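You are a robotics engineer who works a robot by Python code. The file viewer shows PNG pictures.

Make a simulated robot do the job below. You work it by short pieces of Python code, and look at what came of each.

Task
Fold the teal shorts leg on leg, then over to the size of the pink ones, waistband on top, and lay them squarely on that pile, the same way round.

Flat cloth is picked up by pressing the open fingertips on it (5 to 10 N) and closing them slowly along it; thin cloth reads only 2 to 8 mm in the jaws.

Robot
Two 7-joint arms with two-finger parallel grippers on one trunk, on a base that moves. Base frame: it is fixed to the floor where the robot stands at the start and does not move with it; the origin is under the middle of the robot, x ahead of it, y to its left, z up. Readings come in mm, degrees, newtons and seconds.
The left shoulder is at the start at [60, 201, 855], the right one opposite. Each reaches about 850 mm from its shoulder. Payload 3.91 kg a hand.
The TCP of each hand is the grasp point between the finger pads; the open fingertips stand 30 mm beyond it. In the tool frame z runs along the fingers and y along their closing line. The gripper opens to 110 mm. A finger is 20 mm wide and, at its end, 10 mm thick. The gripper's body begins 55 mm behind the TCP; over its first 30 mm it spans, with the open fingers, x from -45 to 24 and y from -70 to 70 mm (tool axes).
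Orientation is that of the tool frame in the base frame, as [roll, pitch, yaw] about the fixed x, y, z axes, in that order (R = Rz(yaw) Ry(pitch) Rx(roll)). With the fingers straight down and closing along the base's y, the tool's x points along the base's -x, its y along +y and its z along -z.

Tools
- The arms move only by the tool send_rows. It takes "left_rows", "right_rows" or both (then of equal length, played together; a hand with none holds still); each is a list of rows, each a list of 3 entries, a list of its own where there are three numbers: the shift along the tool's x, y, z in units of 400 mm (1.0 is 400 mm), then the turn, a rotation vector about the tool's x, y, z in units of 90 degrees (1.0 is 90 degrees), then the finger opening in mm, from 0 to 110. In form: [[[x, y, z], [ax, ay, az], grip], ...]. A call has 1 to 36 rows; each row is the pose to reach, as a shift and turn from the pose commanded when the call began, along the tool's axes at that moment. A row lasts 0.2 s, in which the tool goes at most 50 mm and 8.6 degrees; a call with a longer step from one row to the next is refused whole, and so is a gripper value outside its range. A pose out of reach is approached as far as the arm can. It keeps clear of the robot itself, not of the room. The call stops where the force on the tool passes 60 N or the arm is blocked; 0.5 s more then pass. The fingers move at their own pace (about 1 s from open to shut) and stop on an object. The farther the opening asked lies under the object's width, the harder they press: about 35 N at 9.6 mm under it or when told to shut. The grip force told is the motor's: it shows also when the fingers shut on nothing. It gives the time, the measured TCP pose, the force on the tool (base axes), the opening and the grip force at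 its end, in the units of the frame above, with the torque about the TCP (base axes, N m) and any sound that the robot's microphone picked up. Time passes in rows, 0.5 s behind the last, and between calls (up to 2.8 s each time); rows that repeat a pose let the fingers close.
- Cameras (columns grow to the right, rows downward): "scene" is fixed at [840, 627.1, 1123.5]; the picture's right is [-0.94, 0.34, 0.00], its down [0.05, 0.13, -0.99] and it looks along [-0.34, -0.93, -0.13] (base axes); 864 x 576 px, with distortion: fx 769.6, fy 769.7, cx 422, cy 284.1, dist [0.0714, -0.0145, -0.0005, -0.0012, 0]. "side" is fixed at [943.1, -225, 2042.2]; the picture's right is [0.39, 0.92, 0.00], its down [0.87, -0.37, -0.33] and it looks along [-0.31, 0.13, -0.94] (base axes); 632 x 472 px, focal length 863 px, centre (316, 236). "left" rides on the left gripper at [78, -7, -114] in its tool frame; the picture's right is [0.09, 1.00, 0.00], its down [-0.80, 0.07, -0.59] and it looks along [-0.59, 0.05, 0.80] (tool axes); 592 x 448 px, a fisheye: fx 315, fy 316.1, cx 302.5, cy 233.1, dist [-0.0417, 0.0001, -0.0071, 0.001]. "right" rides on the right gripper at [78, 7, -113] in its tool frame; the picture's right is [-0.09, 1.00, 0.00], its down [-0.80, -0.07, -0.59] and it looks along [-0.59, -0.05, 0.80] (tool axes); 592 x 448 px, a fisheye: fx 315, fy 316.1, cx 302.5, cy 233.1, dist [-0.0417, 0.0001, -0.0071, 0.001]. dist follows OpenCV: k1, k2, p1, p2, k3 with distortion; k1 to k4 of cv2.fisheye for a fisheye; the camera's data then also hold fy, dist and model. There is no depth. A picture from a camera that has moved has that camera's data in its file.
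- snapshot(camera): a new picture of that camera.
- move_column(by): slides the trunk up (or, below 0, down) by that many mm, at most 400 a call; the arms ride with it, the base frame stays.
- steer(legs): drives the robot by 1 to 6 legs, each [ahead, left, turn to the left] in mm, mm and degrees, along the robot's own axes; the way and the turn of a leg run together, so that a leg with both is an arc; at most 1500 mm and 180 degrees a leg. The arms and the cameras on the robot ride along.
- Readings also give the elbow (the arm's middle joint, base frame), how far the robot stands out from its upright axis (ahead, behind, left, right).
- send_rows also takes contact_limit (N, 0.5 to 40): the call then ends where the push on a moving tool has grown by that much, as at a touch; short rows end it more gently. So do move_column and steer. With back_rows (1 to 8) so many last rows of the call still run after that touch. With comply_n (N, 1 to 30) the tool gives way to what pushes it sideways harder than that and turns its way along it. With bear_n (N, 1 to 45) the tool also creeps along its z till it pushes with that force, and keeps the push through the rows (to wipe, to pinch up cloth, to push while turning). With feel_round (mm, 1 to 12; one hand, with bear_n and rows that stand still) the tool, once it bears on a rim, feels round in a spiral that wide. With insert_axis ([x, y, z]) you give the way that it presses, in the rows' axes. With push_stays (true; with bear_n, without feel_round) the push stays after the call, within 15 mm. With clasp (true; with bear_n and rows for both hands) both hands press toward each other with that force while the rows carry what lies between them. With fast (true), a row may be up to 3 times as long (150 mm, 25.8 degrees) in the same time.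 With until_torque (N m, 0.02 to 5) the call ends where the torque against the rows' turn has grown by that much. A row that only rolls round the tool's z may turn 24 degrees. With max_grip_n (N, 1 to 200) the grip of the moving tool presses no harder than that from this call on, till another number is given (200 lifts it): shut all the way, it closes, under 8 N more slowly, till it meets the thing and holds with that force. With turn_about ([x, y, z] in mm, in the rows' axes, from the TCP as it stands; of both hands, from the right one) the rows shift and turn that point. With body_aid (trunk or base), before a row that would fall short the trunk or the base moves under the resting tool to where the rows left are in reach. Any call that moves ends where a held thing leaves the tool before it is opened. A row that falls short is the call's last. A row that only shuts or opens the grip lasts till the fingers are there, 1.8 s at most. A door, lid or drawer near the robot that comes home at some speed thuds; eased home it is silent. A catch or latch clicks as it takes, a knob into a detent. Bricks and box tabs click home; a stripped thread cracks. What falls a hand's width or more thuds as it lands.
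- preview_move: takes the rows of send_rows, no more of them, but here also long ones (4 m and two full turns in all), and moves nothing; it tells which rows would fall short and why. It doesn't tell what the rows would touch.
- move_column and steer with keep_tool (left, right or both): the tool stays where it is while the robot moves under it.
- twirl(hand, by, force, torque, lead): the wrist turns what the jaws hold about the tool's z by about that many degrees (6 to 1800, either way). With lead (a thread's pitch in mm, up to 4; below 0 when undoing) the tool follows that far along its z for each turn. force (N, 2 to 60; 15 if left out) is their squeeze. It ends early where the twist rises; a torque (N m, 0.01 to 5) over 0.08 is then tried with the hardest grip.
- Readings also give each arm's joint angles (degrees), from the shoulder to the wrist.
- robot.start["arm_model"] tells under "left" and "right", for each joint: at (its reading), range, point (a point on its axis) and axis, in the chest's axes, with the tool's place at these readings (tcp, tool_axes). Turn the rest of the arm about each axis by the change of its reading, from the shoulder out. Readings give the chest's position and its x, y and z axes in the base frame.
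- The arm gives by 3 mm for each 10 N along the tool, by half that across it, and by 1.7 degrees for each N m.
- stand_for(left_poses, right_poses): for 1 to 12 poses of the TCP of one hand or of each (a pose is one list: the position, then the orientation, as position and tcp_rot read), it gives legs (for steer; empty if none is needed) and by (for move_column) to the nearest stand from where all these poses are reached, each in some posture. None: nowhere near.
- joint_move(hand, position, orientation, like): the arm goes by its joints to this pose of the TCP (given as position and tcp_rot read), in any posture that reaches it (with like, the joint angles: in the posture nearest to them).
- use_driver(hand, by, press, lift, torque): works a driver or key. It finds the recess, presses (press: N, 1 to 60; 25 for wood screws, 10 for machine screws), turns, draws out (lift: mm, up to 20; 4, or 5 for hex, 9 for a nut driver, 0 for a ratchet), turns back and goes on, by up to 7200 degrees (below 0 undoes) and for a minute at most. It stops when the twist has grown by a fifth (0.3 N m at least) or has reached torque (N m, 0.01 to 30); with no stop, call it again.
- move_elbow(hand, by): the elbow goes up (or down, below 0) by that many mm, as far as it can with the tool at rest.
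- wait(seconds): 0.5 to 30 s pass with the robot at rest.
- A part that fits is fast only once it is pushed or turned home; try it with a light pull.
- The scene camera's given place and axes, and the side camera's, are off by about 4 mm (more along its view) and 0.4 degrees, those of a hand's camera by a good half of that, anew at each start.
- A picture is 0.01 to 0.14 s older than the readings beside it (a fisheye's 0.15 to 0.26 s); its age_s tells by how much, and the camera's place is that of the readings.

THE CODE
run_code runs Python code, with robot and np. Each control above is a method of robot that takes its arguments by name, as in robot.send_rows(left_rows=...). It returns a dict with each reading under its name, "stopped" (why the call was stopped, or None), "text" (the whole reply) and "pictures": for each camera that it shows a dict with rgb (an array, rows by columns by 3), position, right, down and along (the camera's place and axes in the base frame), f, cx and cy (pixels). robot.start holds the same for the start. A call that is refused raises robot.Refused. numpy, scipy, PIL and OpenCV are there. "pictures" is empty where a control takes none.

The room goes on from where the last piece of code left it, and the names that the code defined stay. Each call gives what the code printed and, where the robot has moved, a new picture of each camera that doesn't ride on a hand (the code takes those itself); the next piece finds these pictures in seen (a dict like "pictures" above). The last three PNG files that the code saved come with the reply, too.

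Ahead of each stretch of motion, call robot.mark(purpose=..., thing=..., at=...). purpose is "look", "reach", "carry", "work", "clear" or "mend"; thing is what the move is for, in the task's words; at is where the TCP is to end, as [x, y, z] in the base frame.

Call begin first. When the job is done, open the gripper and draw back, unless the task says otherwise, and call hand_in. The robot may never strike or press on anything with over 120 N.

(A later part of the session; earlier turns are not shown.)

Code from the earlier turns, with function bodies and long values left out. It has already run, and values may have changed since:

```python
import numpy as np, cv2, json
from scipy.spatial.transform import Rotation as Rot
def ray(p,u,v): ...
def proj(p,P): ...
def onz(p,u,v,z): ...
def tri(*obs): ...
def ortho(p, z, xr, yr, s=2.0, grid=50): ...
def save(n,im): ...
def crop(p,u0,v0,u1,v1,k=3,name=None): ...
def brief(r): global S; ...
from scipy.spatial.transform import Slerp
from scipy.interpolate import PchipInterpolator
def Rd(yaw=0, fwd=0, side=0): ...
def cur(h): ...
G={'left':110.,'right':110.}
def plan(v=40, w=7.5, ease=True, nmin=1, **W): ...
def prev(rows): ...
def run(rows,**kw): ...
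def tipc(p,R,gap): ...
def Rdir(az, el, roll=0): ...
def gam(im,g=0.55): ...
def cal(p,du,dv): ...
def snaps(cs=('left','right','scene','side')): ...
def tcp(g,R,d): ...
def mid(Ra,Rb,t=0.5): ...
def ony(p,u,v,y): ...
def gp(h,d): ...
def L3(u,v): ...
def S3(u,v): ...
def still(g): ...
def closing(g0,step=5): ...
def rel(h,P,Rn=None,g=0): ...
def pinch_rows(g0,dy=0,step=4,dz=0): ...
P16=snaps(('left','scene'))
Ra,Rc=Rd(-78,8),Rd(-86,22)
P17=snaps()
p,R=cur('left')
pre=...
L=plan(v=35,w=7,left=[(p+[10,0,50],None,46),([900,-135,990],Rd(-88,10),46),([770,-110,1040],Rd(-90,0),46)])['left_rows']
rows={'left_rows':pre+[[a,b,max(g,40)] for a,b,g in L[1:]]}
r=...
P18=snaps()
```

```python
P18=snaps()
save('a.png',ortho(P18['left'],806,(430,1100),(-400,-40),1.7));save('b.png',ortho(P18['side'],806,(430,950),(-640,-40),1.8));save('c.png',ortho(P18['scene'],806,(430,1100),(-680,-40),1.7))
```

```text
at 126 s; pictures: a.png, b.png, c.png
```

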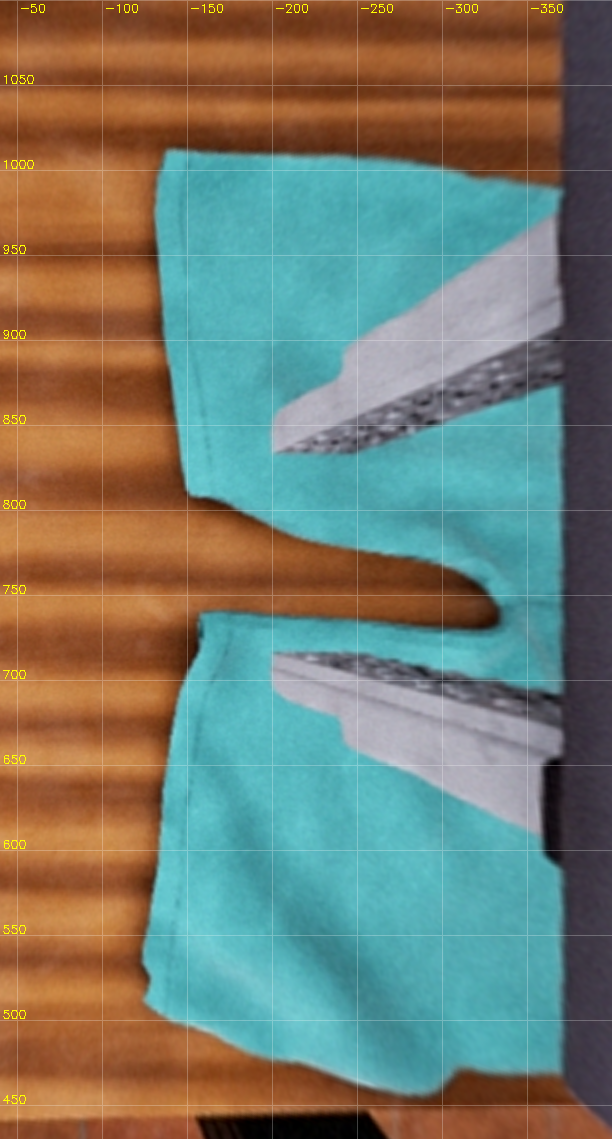

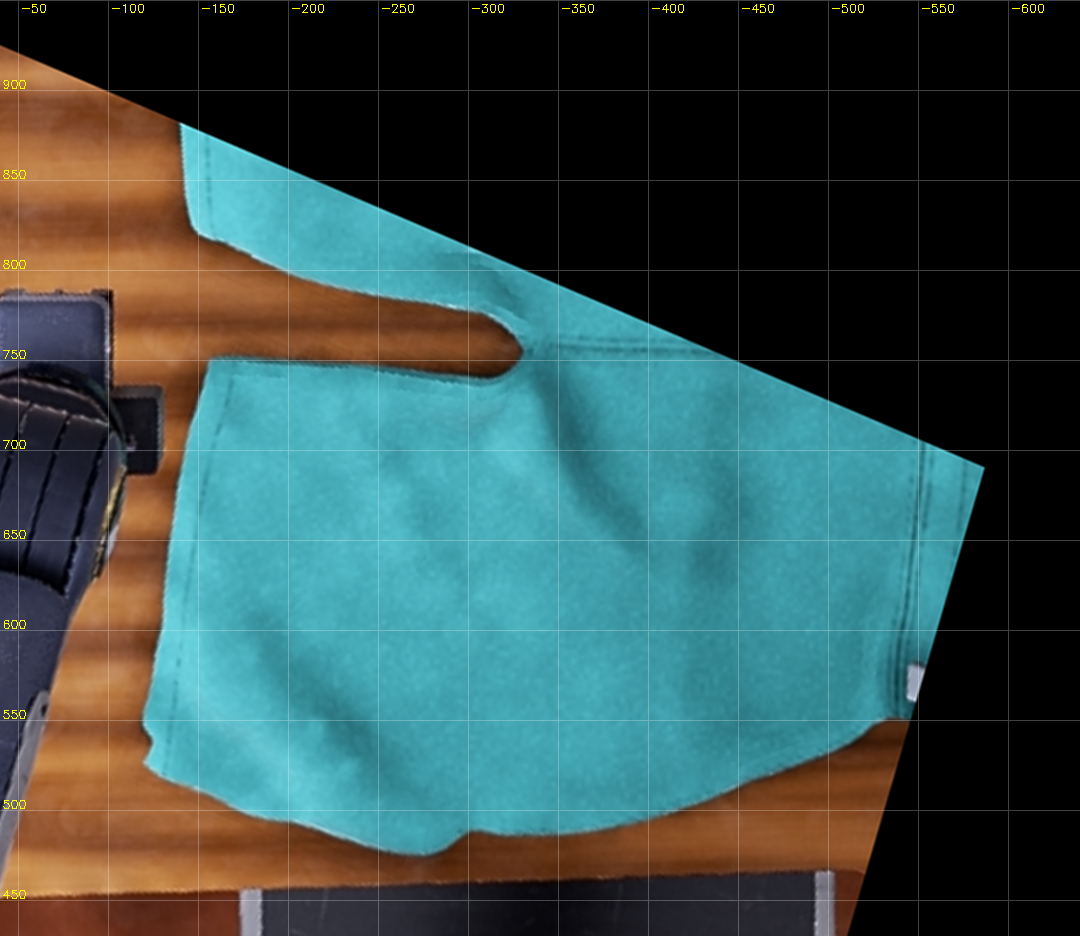

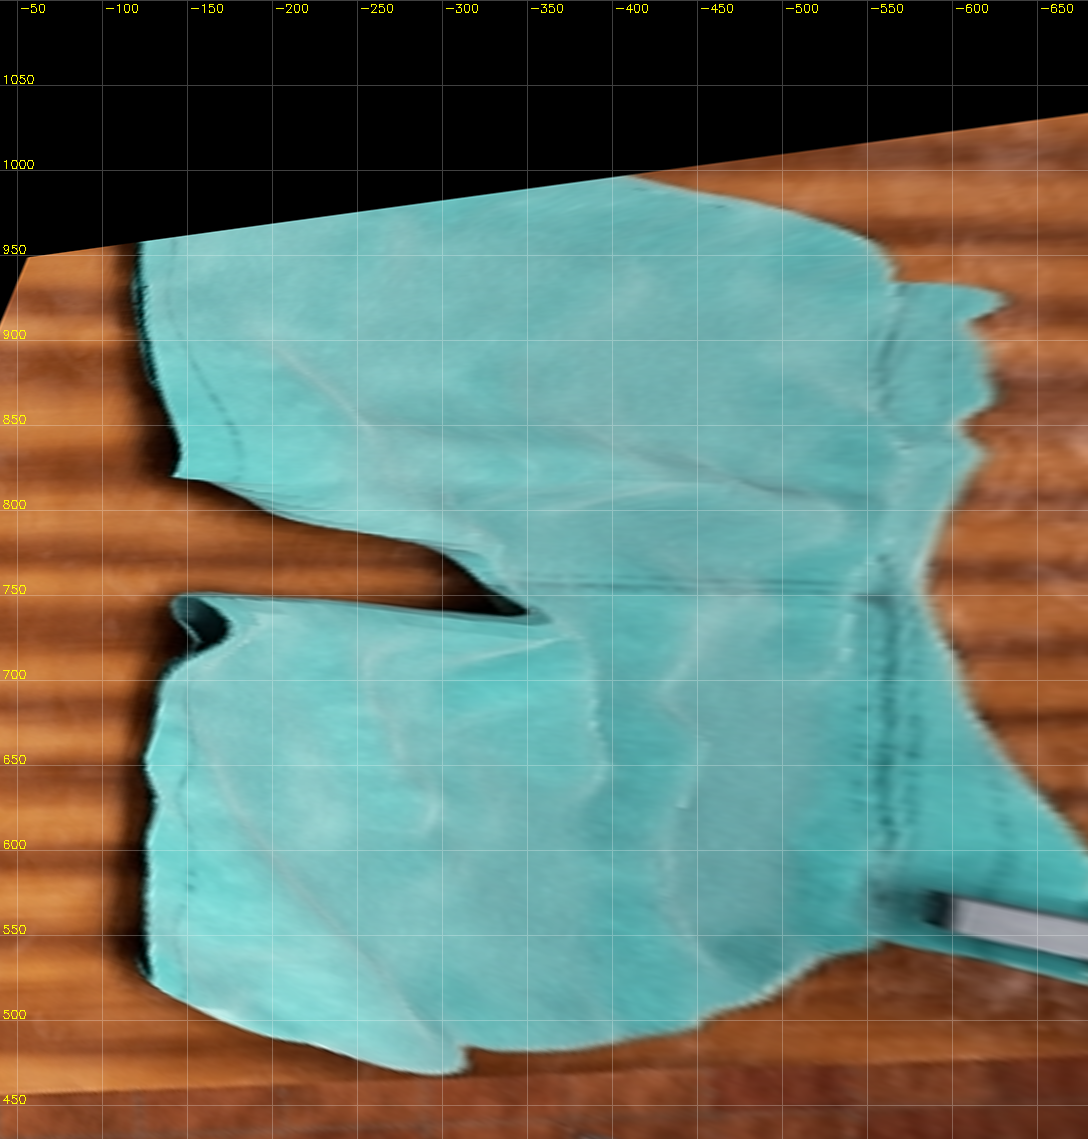

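```python
import inspect
def plan(v=40,w=7.5,ease=True,nmin=1,**W):
    hs=list(W);n=len(W[hs[0]]);D={}
    for h in hs:
        p,R=cur(h);ps=[p];Rs=[R];gs=[G[h]]
        for (a,b,c) in W[h]:
            ps.append(ps[-1] if a is None else np.array(a,float));Rs.append(Rs[-1] if b is None else b);gs.append(gs[-1] if c is None else c)
        D[h]=(np.array(ps),Rot.from_matrix(np.array(Rs)),np.array(gs,float))
    seg=np.zeros(n)
    for h in hs:
        ps,Rs,gs=D[h]
        seg=np.maximum(seg,np.maximum(np.linalg.norm(np.diff(ps,axis=0),axis=1)/v,np.degrees((Rs[:-1].inv()*Rs[1:]).magnitude())/w))
    seg=np.maximum(seg,0.3);T=np.r_[0,np.cumsum(seg)]
    N=max(nmin,int(np.ceil(T[-1]+(2.1 if ease else 0))))
    while True:
        sp=np.ones(N)
        if ease and N>=5: sp[0]=0.5;sp[-1]=0.1;sp[-2]=0.45;sp[-3]=0.85
        t=np.minimum(np.cumsum(sp)/sp.sum()*T[-1],T[-1]);out={};ok=True
        for h in hs:
            ps,Rs,gs=D[h]
            P=PchipInterpolator(T,ps)(t);Q=Slerp(T,Rs)(t);g=np.interp(t,T,gs)
            sh=(P-ps[0])@Rs[0].as_matrix();rv=np.degrees((Rs[0].inv()*Q).as_rotvec())
            for i in range(1,N):
                a=np.linalg.norm(rv[i])
                if a>90:
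                    alt=rv[i]*(1-360/a)
                    if np.linalg.norm(alt-rv[i-1])<np.linalg.norm(rv[i]-rv[i-1]): rv[i]=alt
            st=np.linalg.norm(np.diff(np.vstack([[0,0,0],sh]),axis=0),axis=1).max()
            QQ=Rot.concatenate([Rs[0],Q]);sa=np.degrees((QQ[:-1].inv()*QQ[1:]).magnitude()).max()
            sb=np.linalg.norm(np.diff(np.vstack([[0,0,0],rv]),axis=0),axis=1).max()
            if st>49 or max(sa,sb)>8.5: ok=False
            out[h+'_rows']=[[(sh[i]/400).tolist(),(rv[i]/90).tolist(),float(np.clip(g[i],0,110))] for i in range(N)]
        if ok or N>80: return out
        N+=1
robot.mark(purpose='reach',thing='teal shorts, near leg at the hem',at=[517,-160,834])
RN=Rd(-111)
rows=plan(v=35,left=[([560,-150,930],Rd(-106),46),([517,-160,862],RN,46)])
r=prev(rows)
if 'every row' in r['text']: r=run(rows)
P19=snaps(('left','scene'))
crop(P19['left'],100,0,500,290,3,'a.png');crop(P19['scene'],300,400,520,520,5,'b.png')
```

```text
12 rows: every row is in reach
t 128.6 stopped None
left [518.8, -159.6, 864.0] [-179.7, 0.0, 69.5] F [-0.4, -0.3, 0.1] gap 46.4 0.0 J [18.5, 40.8, 2.6, 144.4, -116.2, 23.6, -9.8]
right [576.9, -566.1, 838.8] [142.0, 2.6, 179.1] F [-0.2, 0.1, 0.0] gap 3.5 13.8 J [21.1, 51.1, -10.9, 127.5, 72.8, 26.8, -101.2]
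base [276.1, -394.0, 0.1] chest [274.7, -392.4, 1138.7]
["left joints allow a turn about the tool's z of: [200.0, -90.0]"]
at 129 s; pictures: scene, side, a.png, b.png
```

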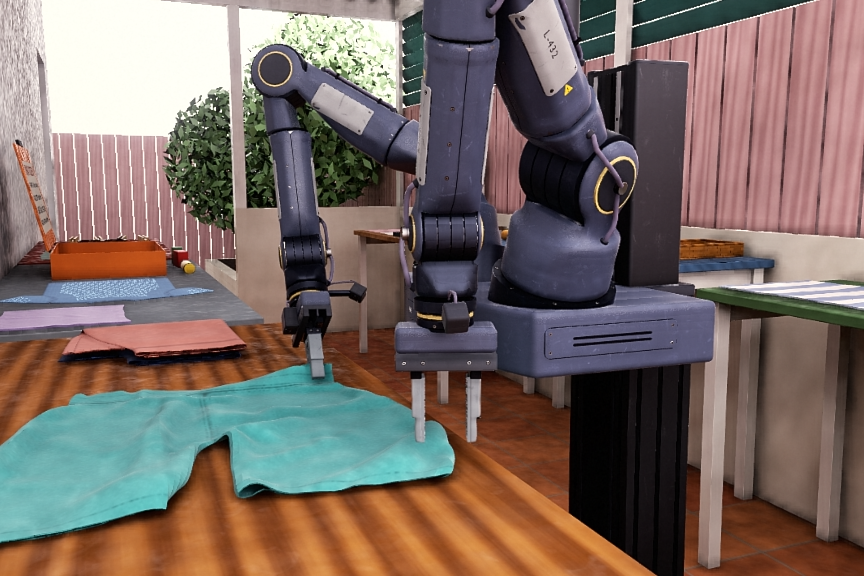

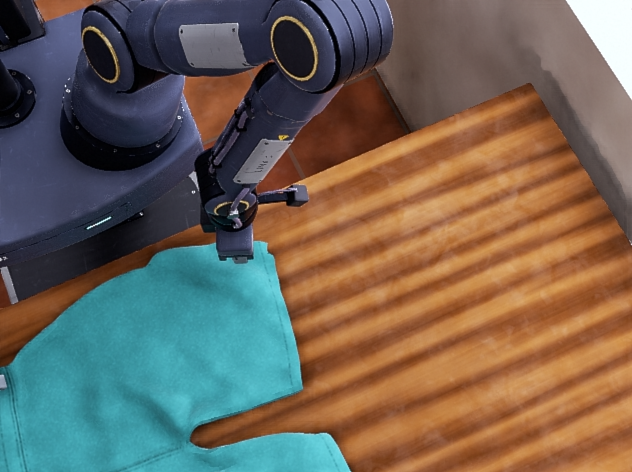

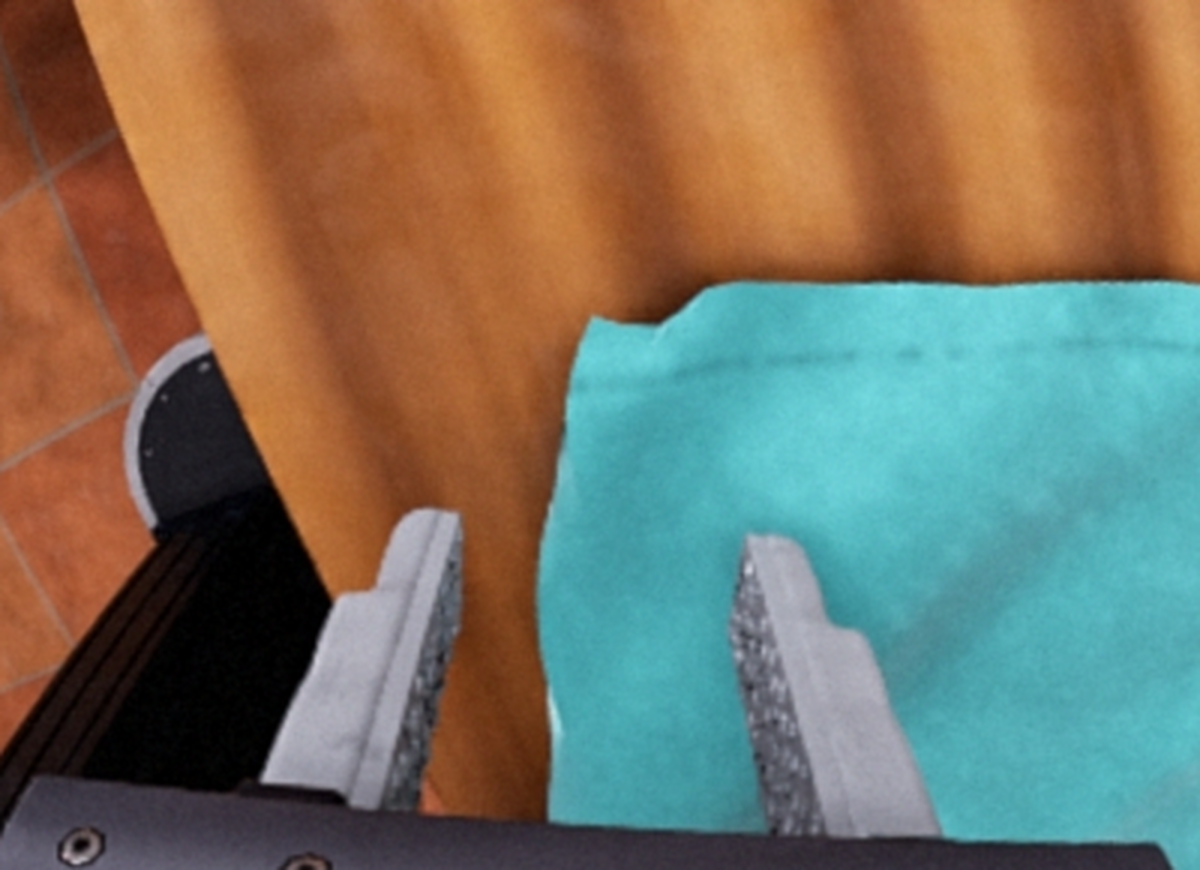

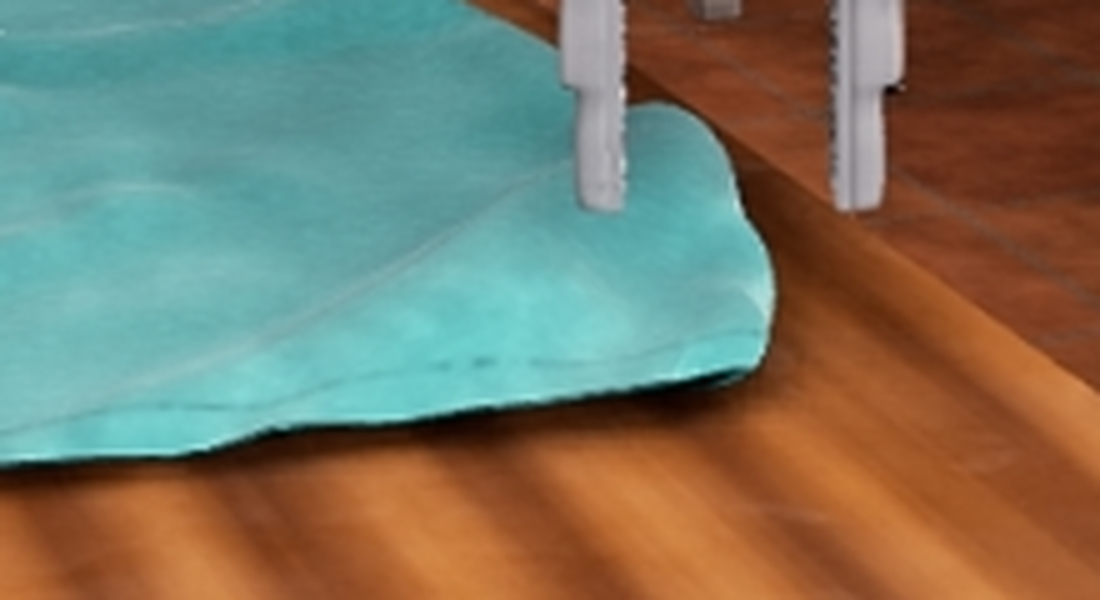

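```python
robot.mark(purpose='work',thing='teal shorts, pinch the near leg',at=[528,-162,834])
r=run(plan(v=7,ease=False,left=[([519,-157,842],None,46),([519,-157,828],None,46)]),contact_limit=5)
r=run({'left_rows':pinch_rows(46,10)+[[[0,10.3/400,0],[0,0,0],0]]},bear_n=5)
P19=snaps(('left','scene'))
crop(P19['left'],100,0,500,290,3,'a.png');crop(P19['scene'],300,400,520,520,5,'b.png')
```

```text
t 130.9 stopped stopped in row 6 (left hand): the force on the tool changed by as much as was asked; the commanded pose now lies on the row's line, as far along as the tool got
left [519.8, -157.3, 832.7] [-179.9, 0.0, 69.5] F [0.0, 0.0, 1.9] gap 46.4 0.1 J [25.1, 48.8, 5.6, 141.9, -126.7, 28.9, -3.2]
right [576.8, -566.2, 838.8] [142.0, 2.6, 179.1] F [-0.1, 0.0, -0.1] gap 3.5 13.5 J [21.0, 51.1, -10.9, 127.5, 72.8, 26.8, -101.2]
base [276.1, -394.0, 0.1] chest [274.7, -392.5, 1138.7]
["left joints allow a turn about the tool's z of: [190.0, -90.0]", "stopped in row 6 (left hand): the force on the tool changed by as much as was asked; the commanded pose now lies on the row's line, as far along as the tool got"]
t 148.8 stopped None
left [528.3, -159.9, 832.6] [-179.8, 0.0, 69.3] F [-1.6, 0.6, 5.4] gap 4.2 5.2 J [23.0, 48.7, 4.9, 140.4, -123.6, 27.5, -5.2]
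right [576.7, -566.2, 838.9] [142.0, 2.6, 179.1] F [-0.2, 0.1, 0.0] gap 3.5 13.6 J [21.0, 51.1, -10.9, 127.5, 72.8, 26.8, -101.2]
base [276.1, -394.0, 0.1] chest [274.5, -392.5, 1138.8]
["left joints allow a turn about the tool's z of: [200.0, -90.0]"]
at 149 s; pictures: scene, side, a.png, b.png
```

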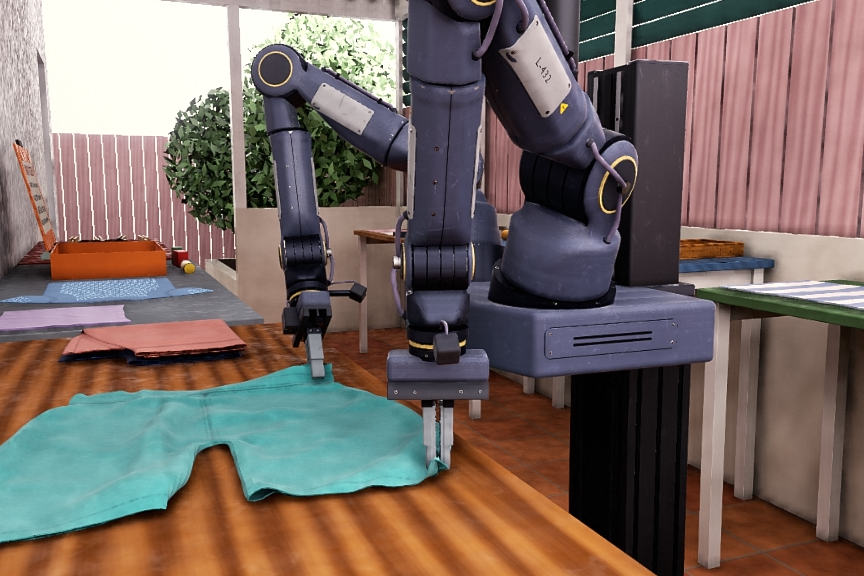

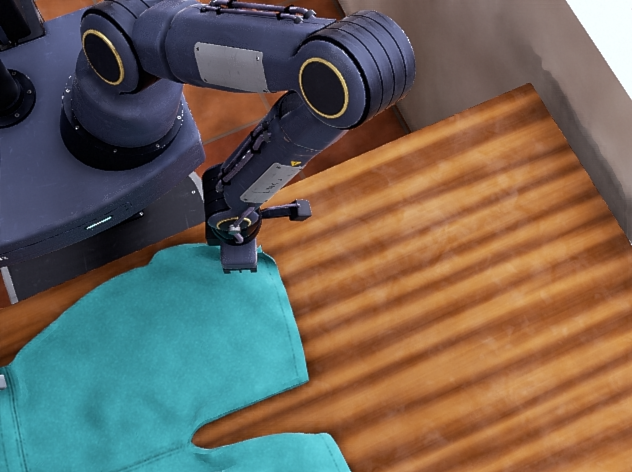

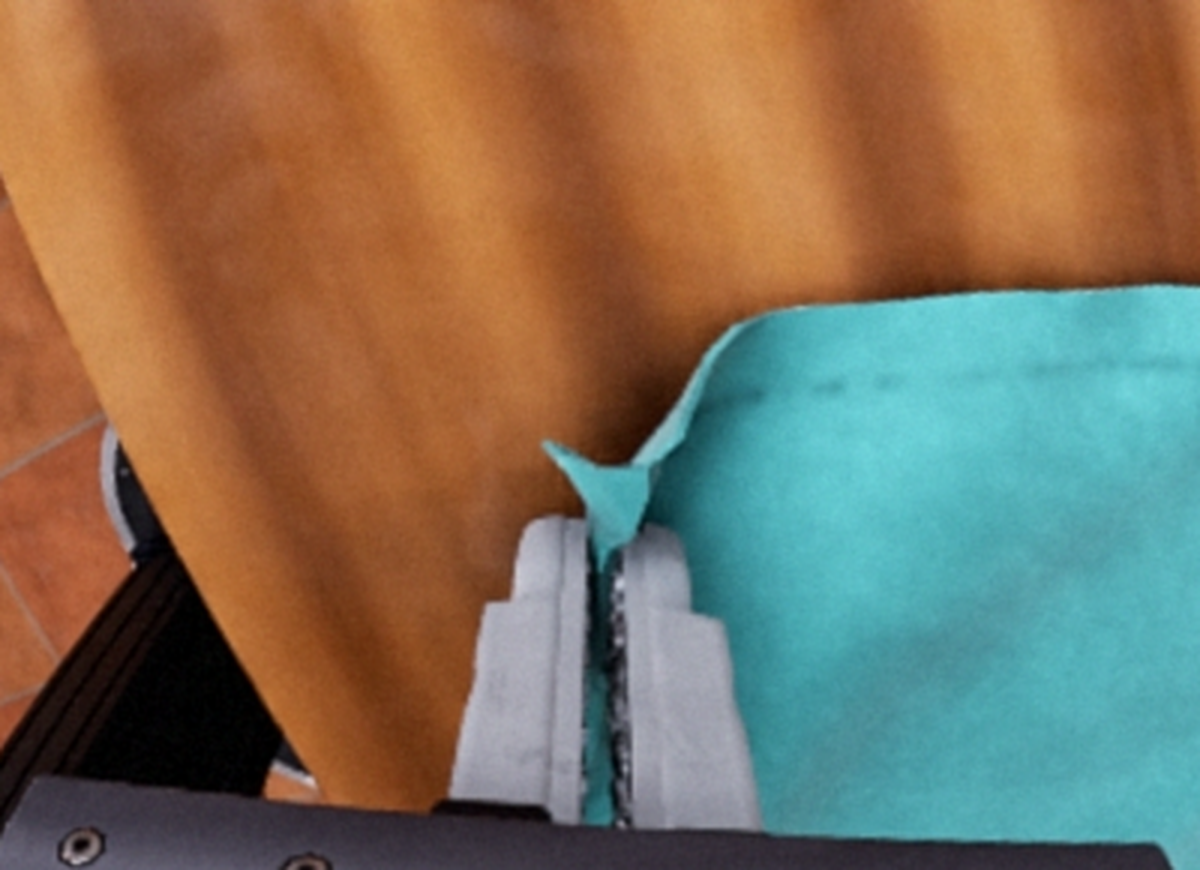

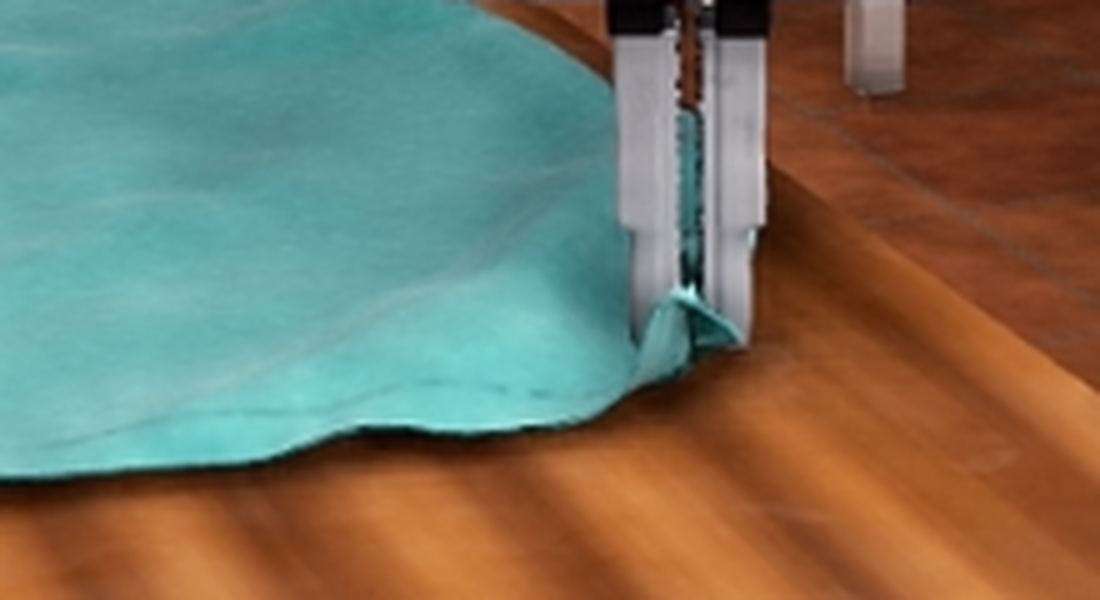

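```python
def Rz(a): return Rot.from_euler('z',a,degrees=True).as_matrix()
def foldwp(angs):
    Lw=[];Rw=[]
    for a in angs:
        c,s=np.cos(np.radians(a)),np.sin(np.radians(a));u=a/180
        RLk=Rd(-111+21*u,10*s+12*u)
        Lw.append((tcp([761-233*c,-160-9*u,803+12*u+198*s],RLk,30),RLk,0))
        RRk=Rd(0,3+10*s+3*u,38+20*s+3*u)@Rz(a)
        Rw.append((tcp([740.5-162.5*c,-556-34*u,824+3*u+136*s],RRk,18),RRk,0))
    return dict(left=Lw,right=Rw)
rowsall=plan(v=26,w=7,**foldwp(range(15,181,15)))
r=prev(rowsall)
```

```text
30 rows: every row is in reach
at 149 s; pictures: scene, side
```

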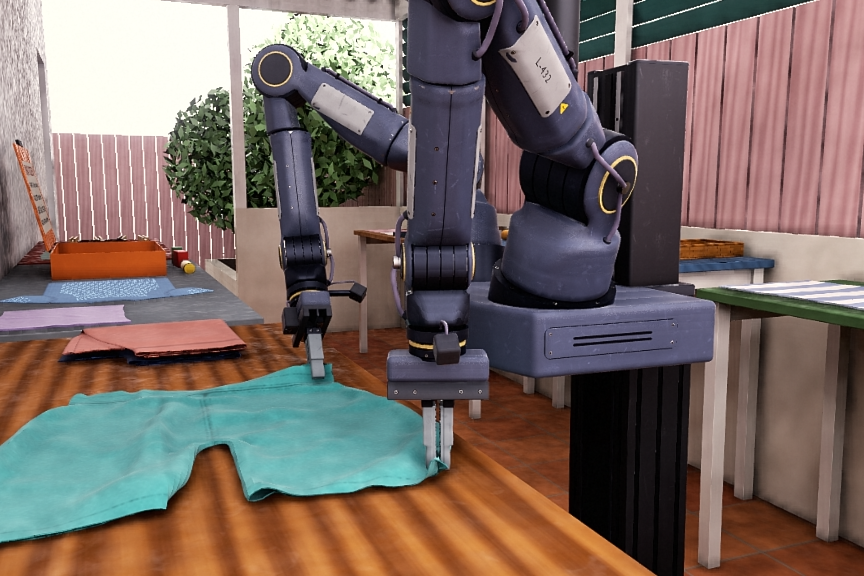

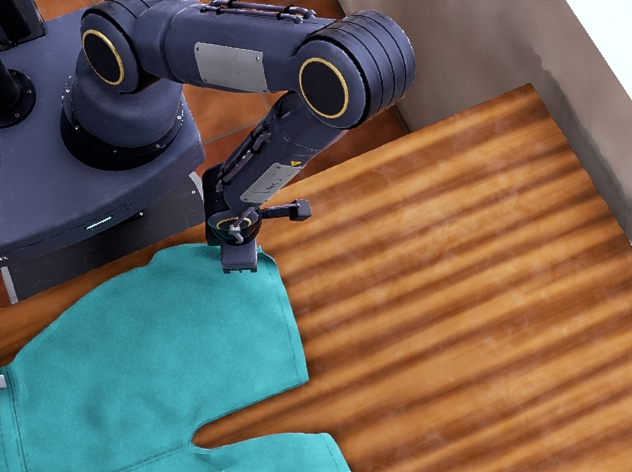

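```python
robot.mark(purpose='work',thing='teal shorts, fold leg on leg',at=[988,-169,844])
rows=plan(v=26,w=7,**foldwp(list(range(15,151,15))+[162]))
for k in rows: rows[k]=[[[0,0,-1.2/400 if k=='left_rows' else 0],[0,0,0],0]]+rows[k]
r=run(rows)
P20=snaps()
crop(P20['left'],0,0,592,300,2,'a.png');crop(P20['right'],0,0,592,300,2,'b.png');crop(P20['scene'],0,300,320,560,4,'c.png')
```

```text
t 154.8 stopped None
left [976.5, -169.7, 904.2] [165.8, -0.6, 87.9] F [-0.4, -1.0, -0.1] gap 3.8 4.2 J [8.6, 69.7, 14.0, 48.8, -40.9, 51.8, -77.1]
right [893.1, -599.9, 879.9] [-136.0, -20.7, 9.6] F [-0.5, 1.2, -0.3] gap 3.5 13.4 J [4.2, 72.0, -33.3, 59.3, 65.6, 71.4, 110.4]
base [276.1, -394.0, 0.1] chest [275.6, -392.5, 1138.8]
["left joints allow a turn about the tool's z of: [100.0, -280.0]", "right joints allow a turn about the tool's z of: [60.0, -330.0]"]
at 155 s; pictures: scene, side, a.png, b.png, c.png
```

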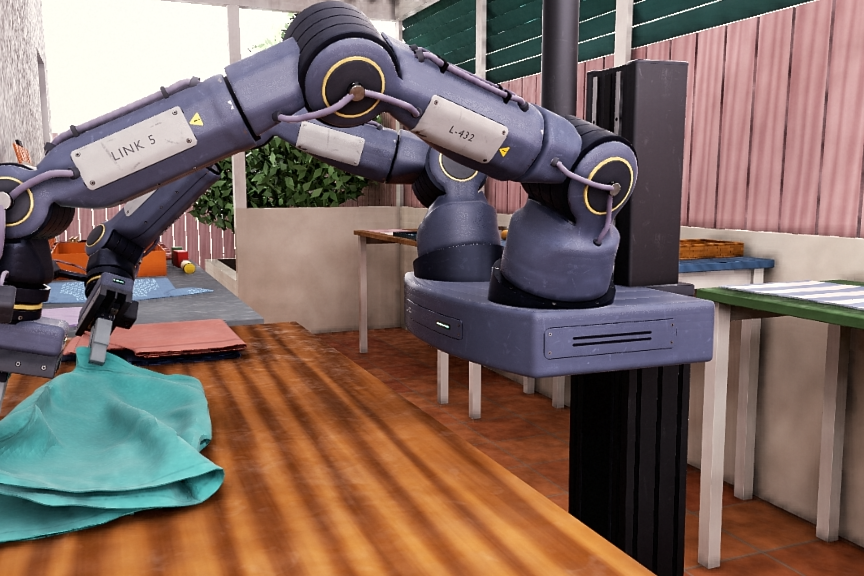

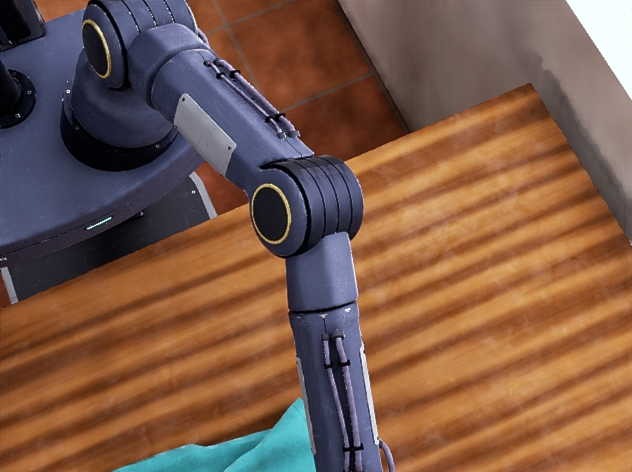

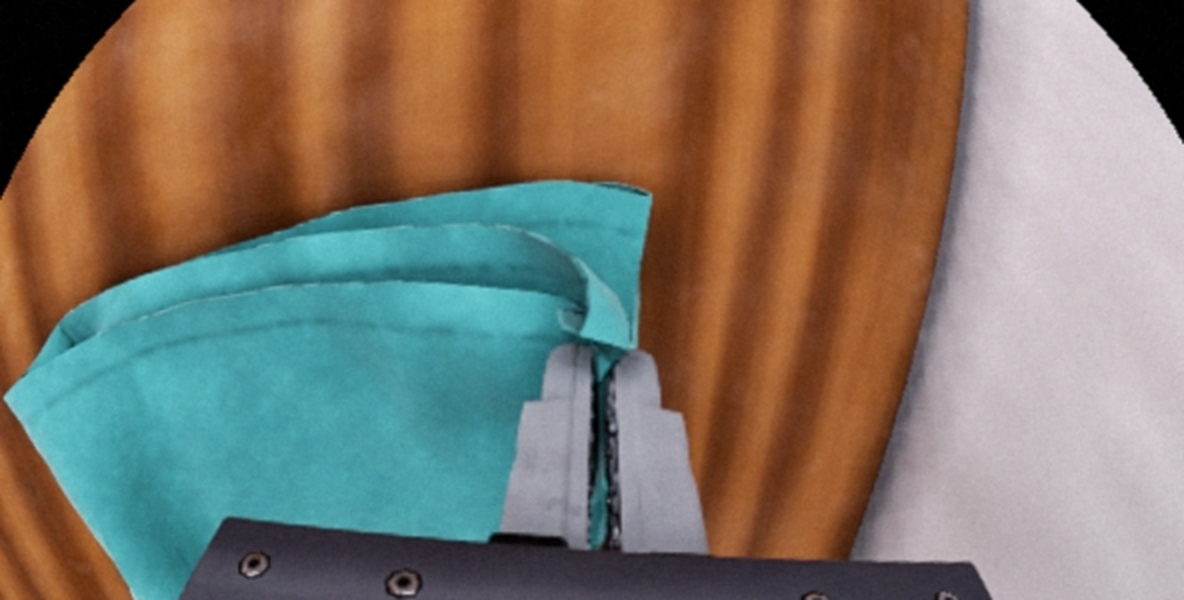

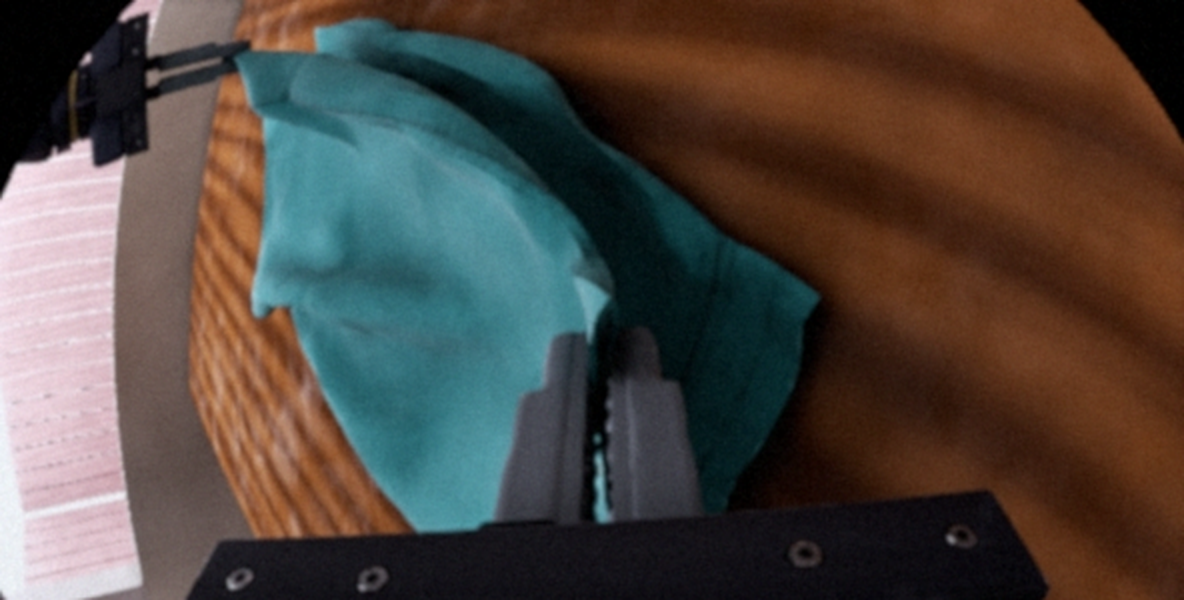

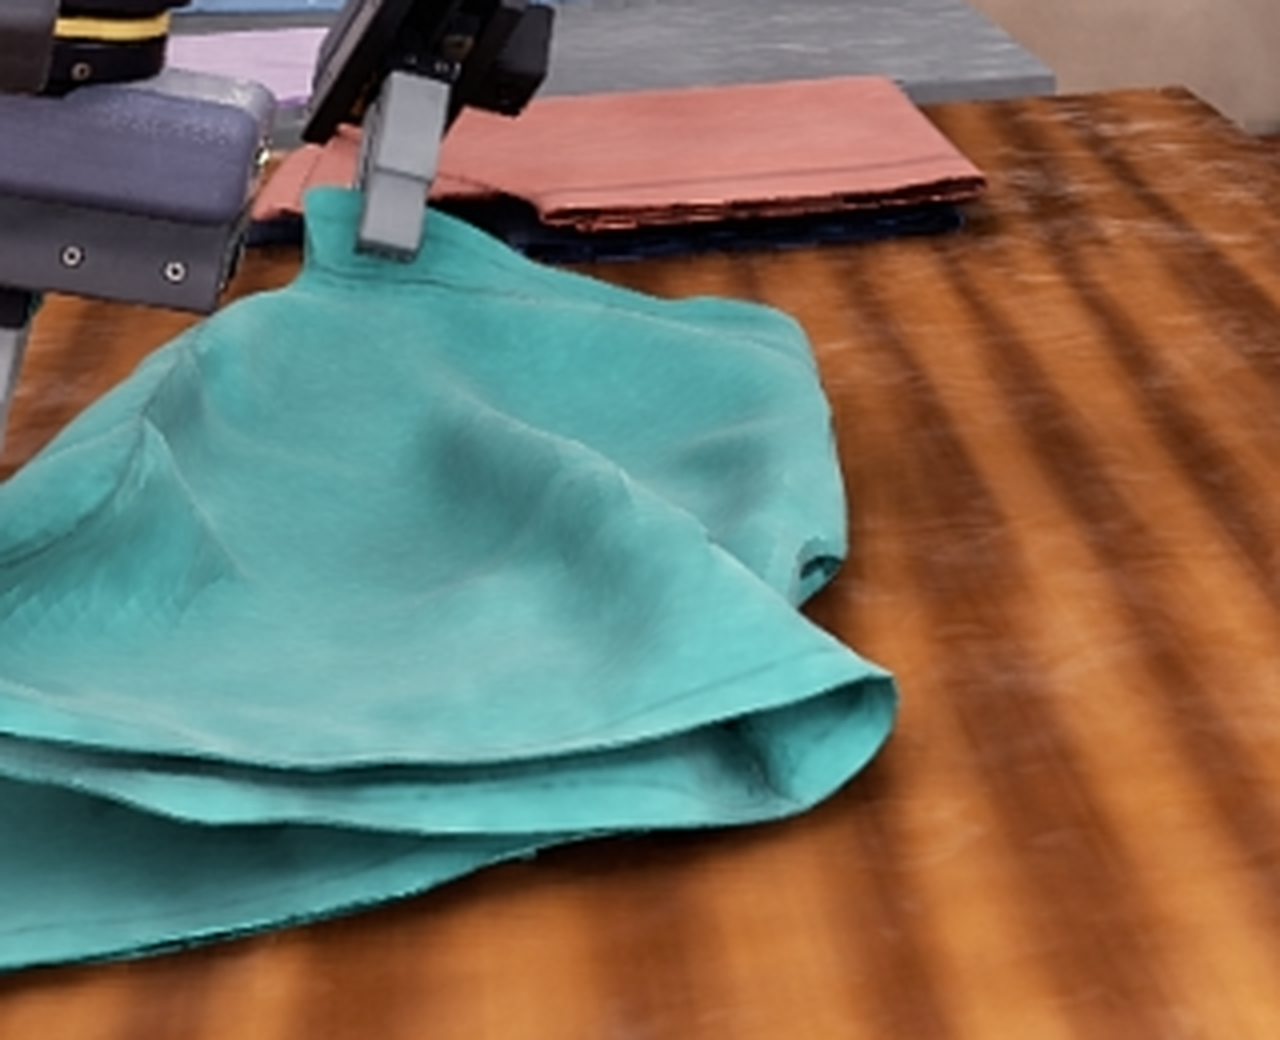

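```python
crop(P18['scene'],90,450,270,540,8,'a.png');crop(P18['side'],170,370,370,472,7,'b.png')
save('c.png',ortho(P20['left'],812,(700,1080),(-330,-60),3,20))
sc=P20['scene'];lf=P20['left'];rt=P20['right']
print('top inner',tri((sc,223,469.5),(lf,3,200)))
print('bottom outer',onz(lf,326,97,806))
print('bottom waist corner',onz(rt,410,148,808))
print('mid hem',tri((sc,0,482),(lf,200,141)))
```

```text
top inner (array([ 760.5, -170. ,  828.8]), [1.9, 1.9])
bottom outer [1016.9158744 -136.2699448  806.       ]
bottom waist corner [ 934.48406457 -603.09866423  808.        ]
mid hem (array([ 945.6, -143.5,  856. ]), [12.8, 12.8])
at 155 s; pictures: a.png, b.png, c.png
```

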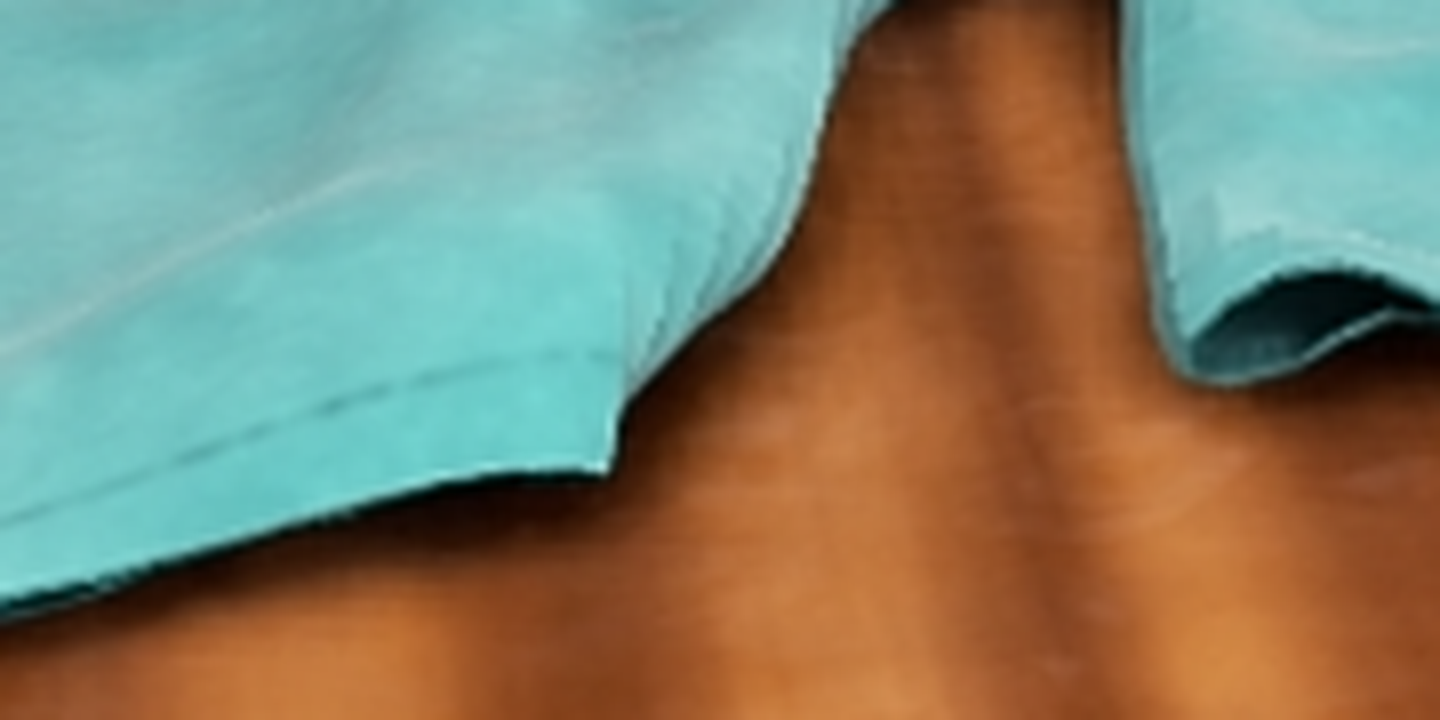

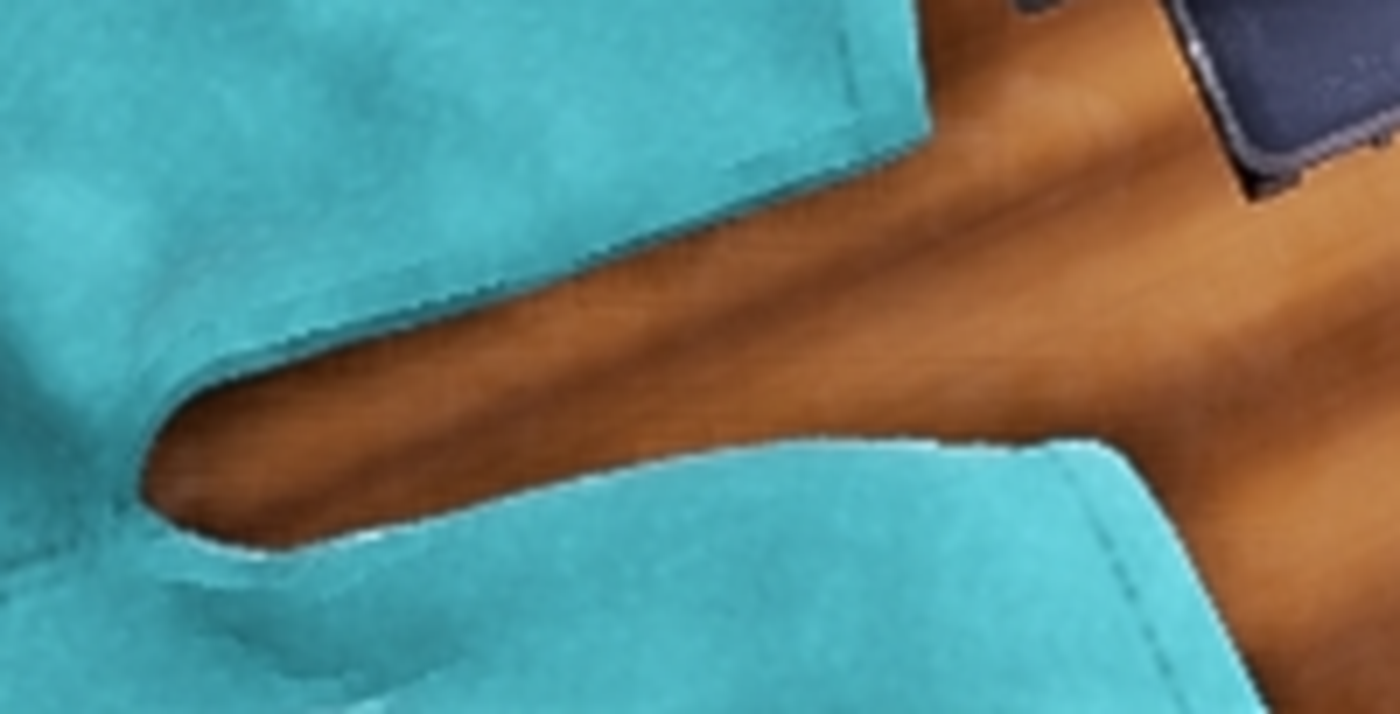

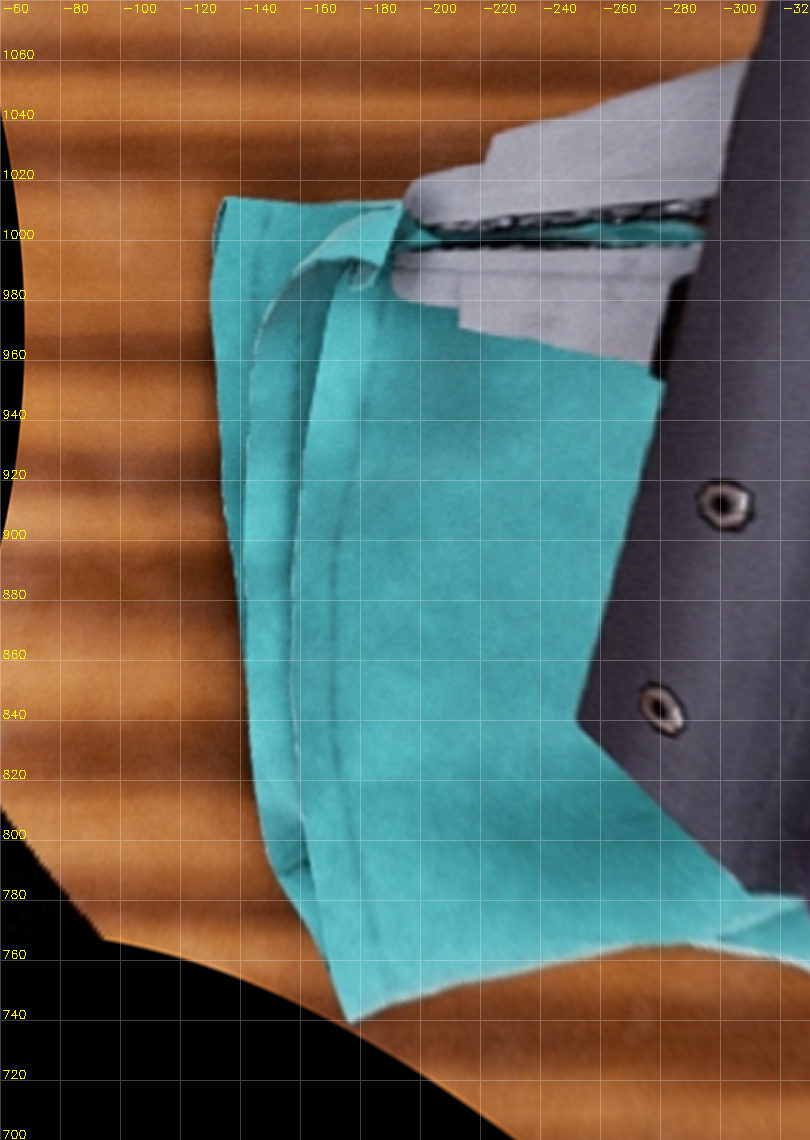

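```python
RLk=Rd(-90,12);RRk=Rd(0,6,41)@Rz(180)
rows=plan(v=14,w=5,left=[(tcp([999,-165,845],Rd(-91,13),30),Rd(-91,13),0),(tcp([1002,-164,817],RLk,30),RLk,0)],
          right=[(tcp([905,-587,846],Rd(0,7,44)@Rz(172),18),Rd(0,7,44)@Rz(172),0),(tcp([908,-588,829],RRk,18),RRk,0)])
r=prev(rows)
if 'every row' in r['text']: r=run(rows)
P21=snaps()
crop(P21['left'],0,0,592,300,2,'a.png');crop(P21['right'],0,0,592,300,2,'b.png');crop(P21['scene'],0,300,320,560,4,'c.png')
```

```text
7 rows: every row is in reach
t 157.0 stopped None
left [995.4, -163.9, 846.4] [168.0, 0.0, 89.8] F [-0.7, -1.9, 0.4] gap 3.8 4.5 J [9.1, 82.0, 14.4, 32.3, -39.2, 56.0, -81.6]
right [906.2, -599.4, 842.8] [-138.6, -5.5, -2.1] F [-0.2, 2.2, -0.3] gap 3.5 14.7 J [3.5, 78.6, -36.9, 51.2, 64.2, 70.5, 133.8]
base [276.1, -394.0, 0.1] chest [275.6, -392.4, 1138.8]
["left joints allow a turn about the tool's z of: [90.0, -270.0]", "right joints allow a turn about the tool's z of: [40.0, -340.0]"]
at 157 s; pictures: scene, side, a.png, b.png, c.png
```

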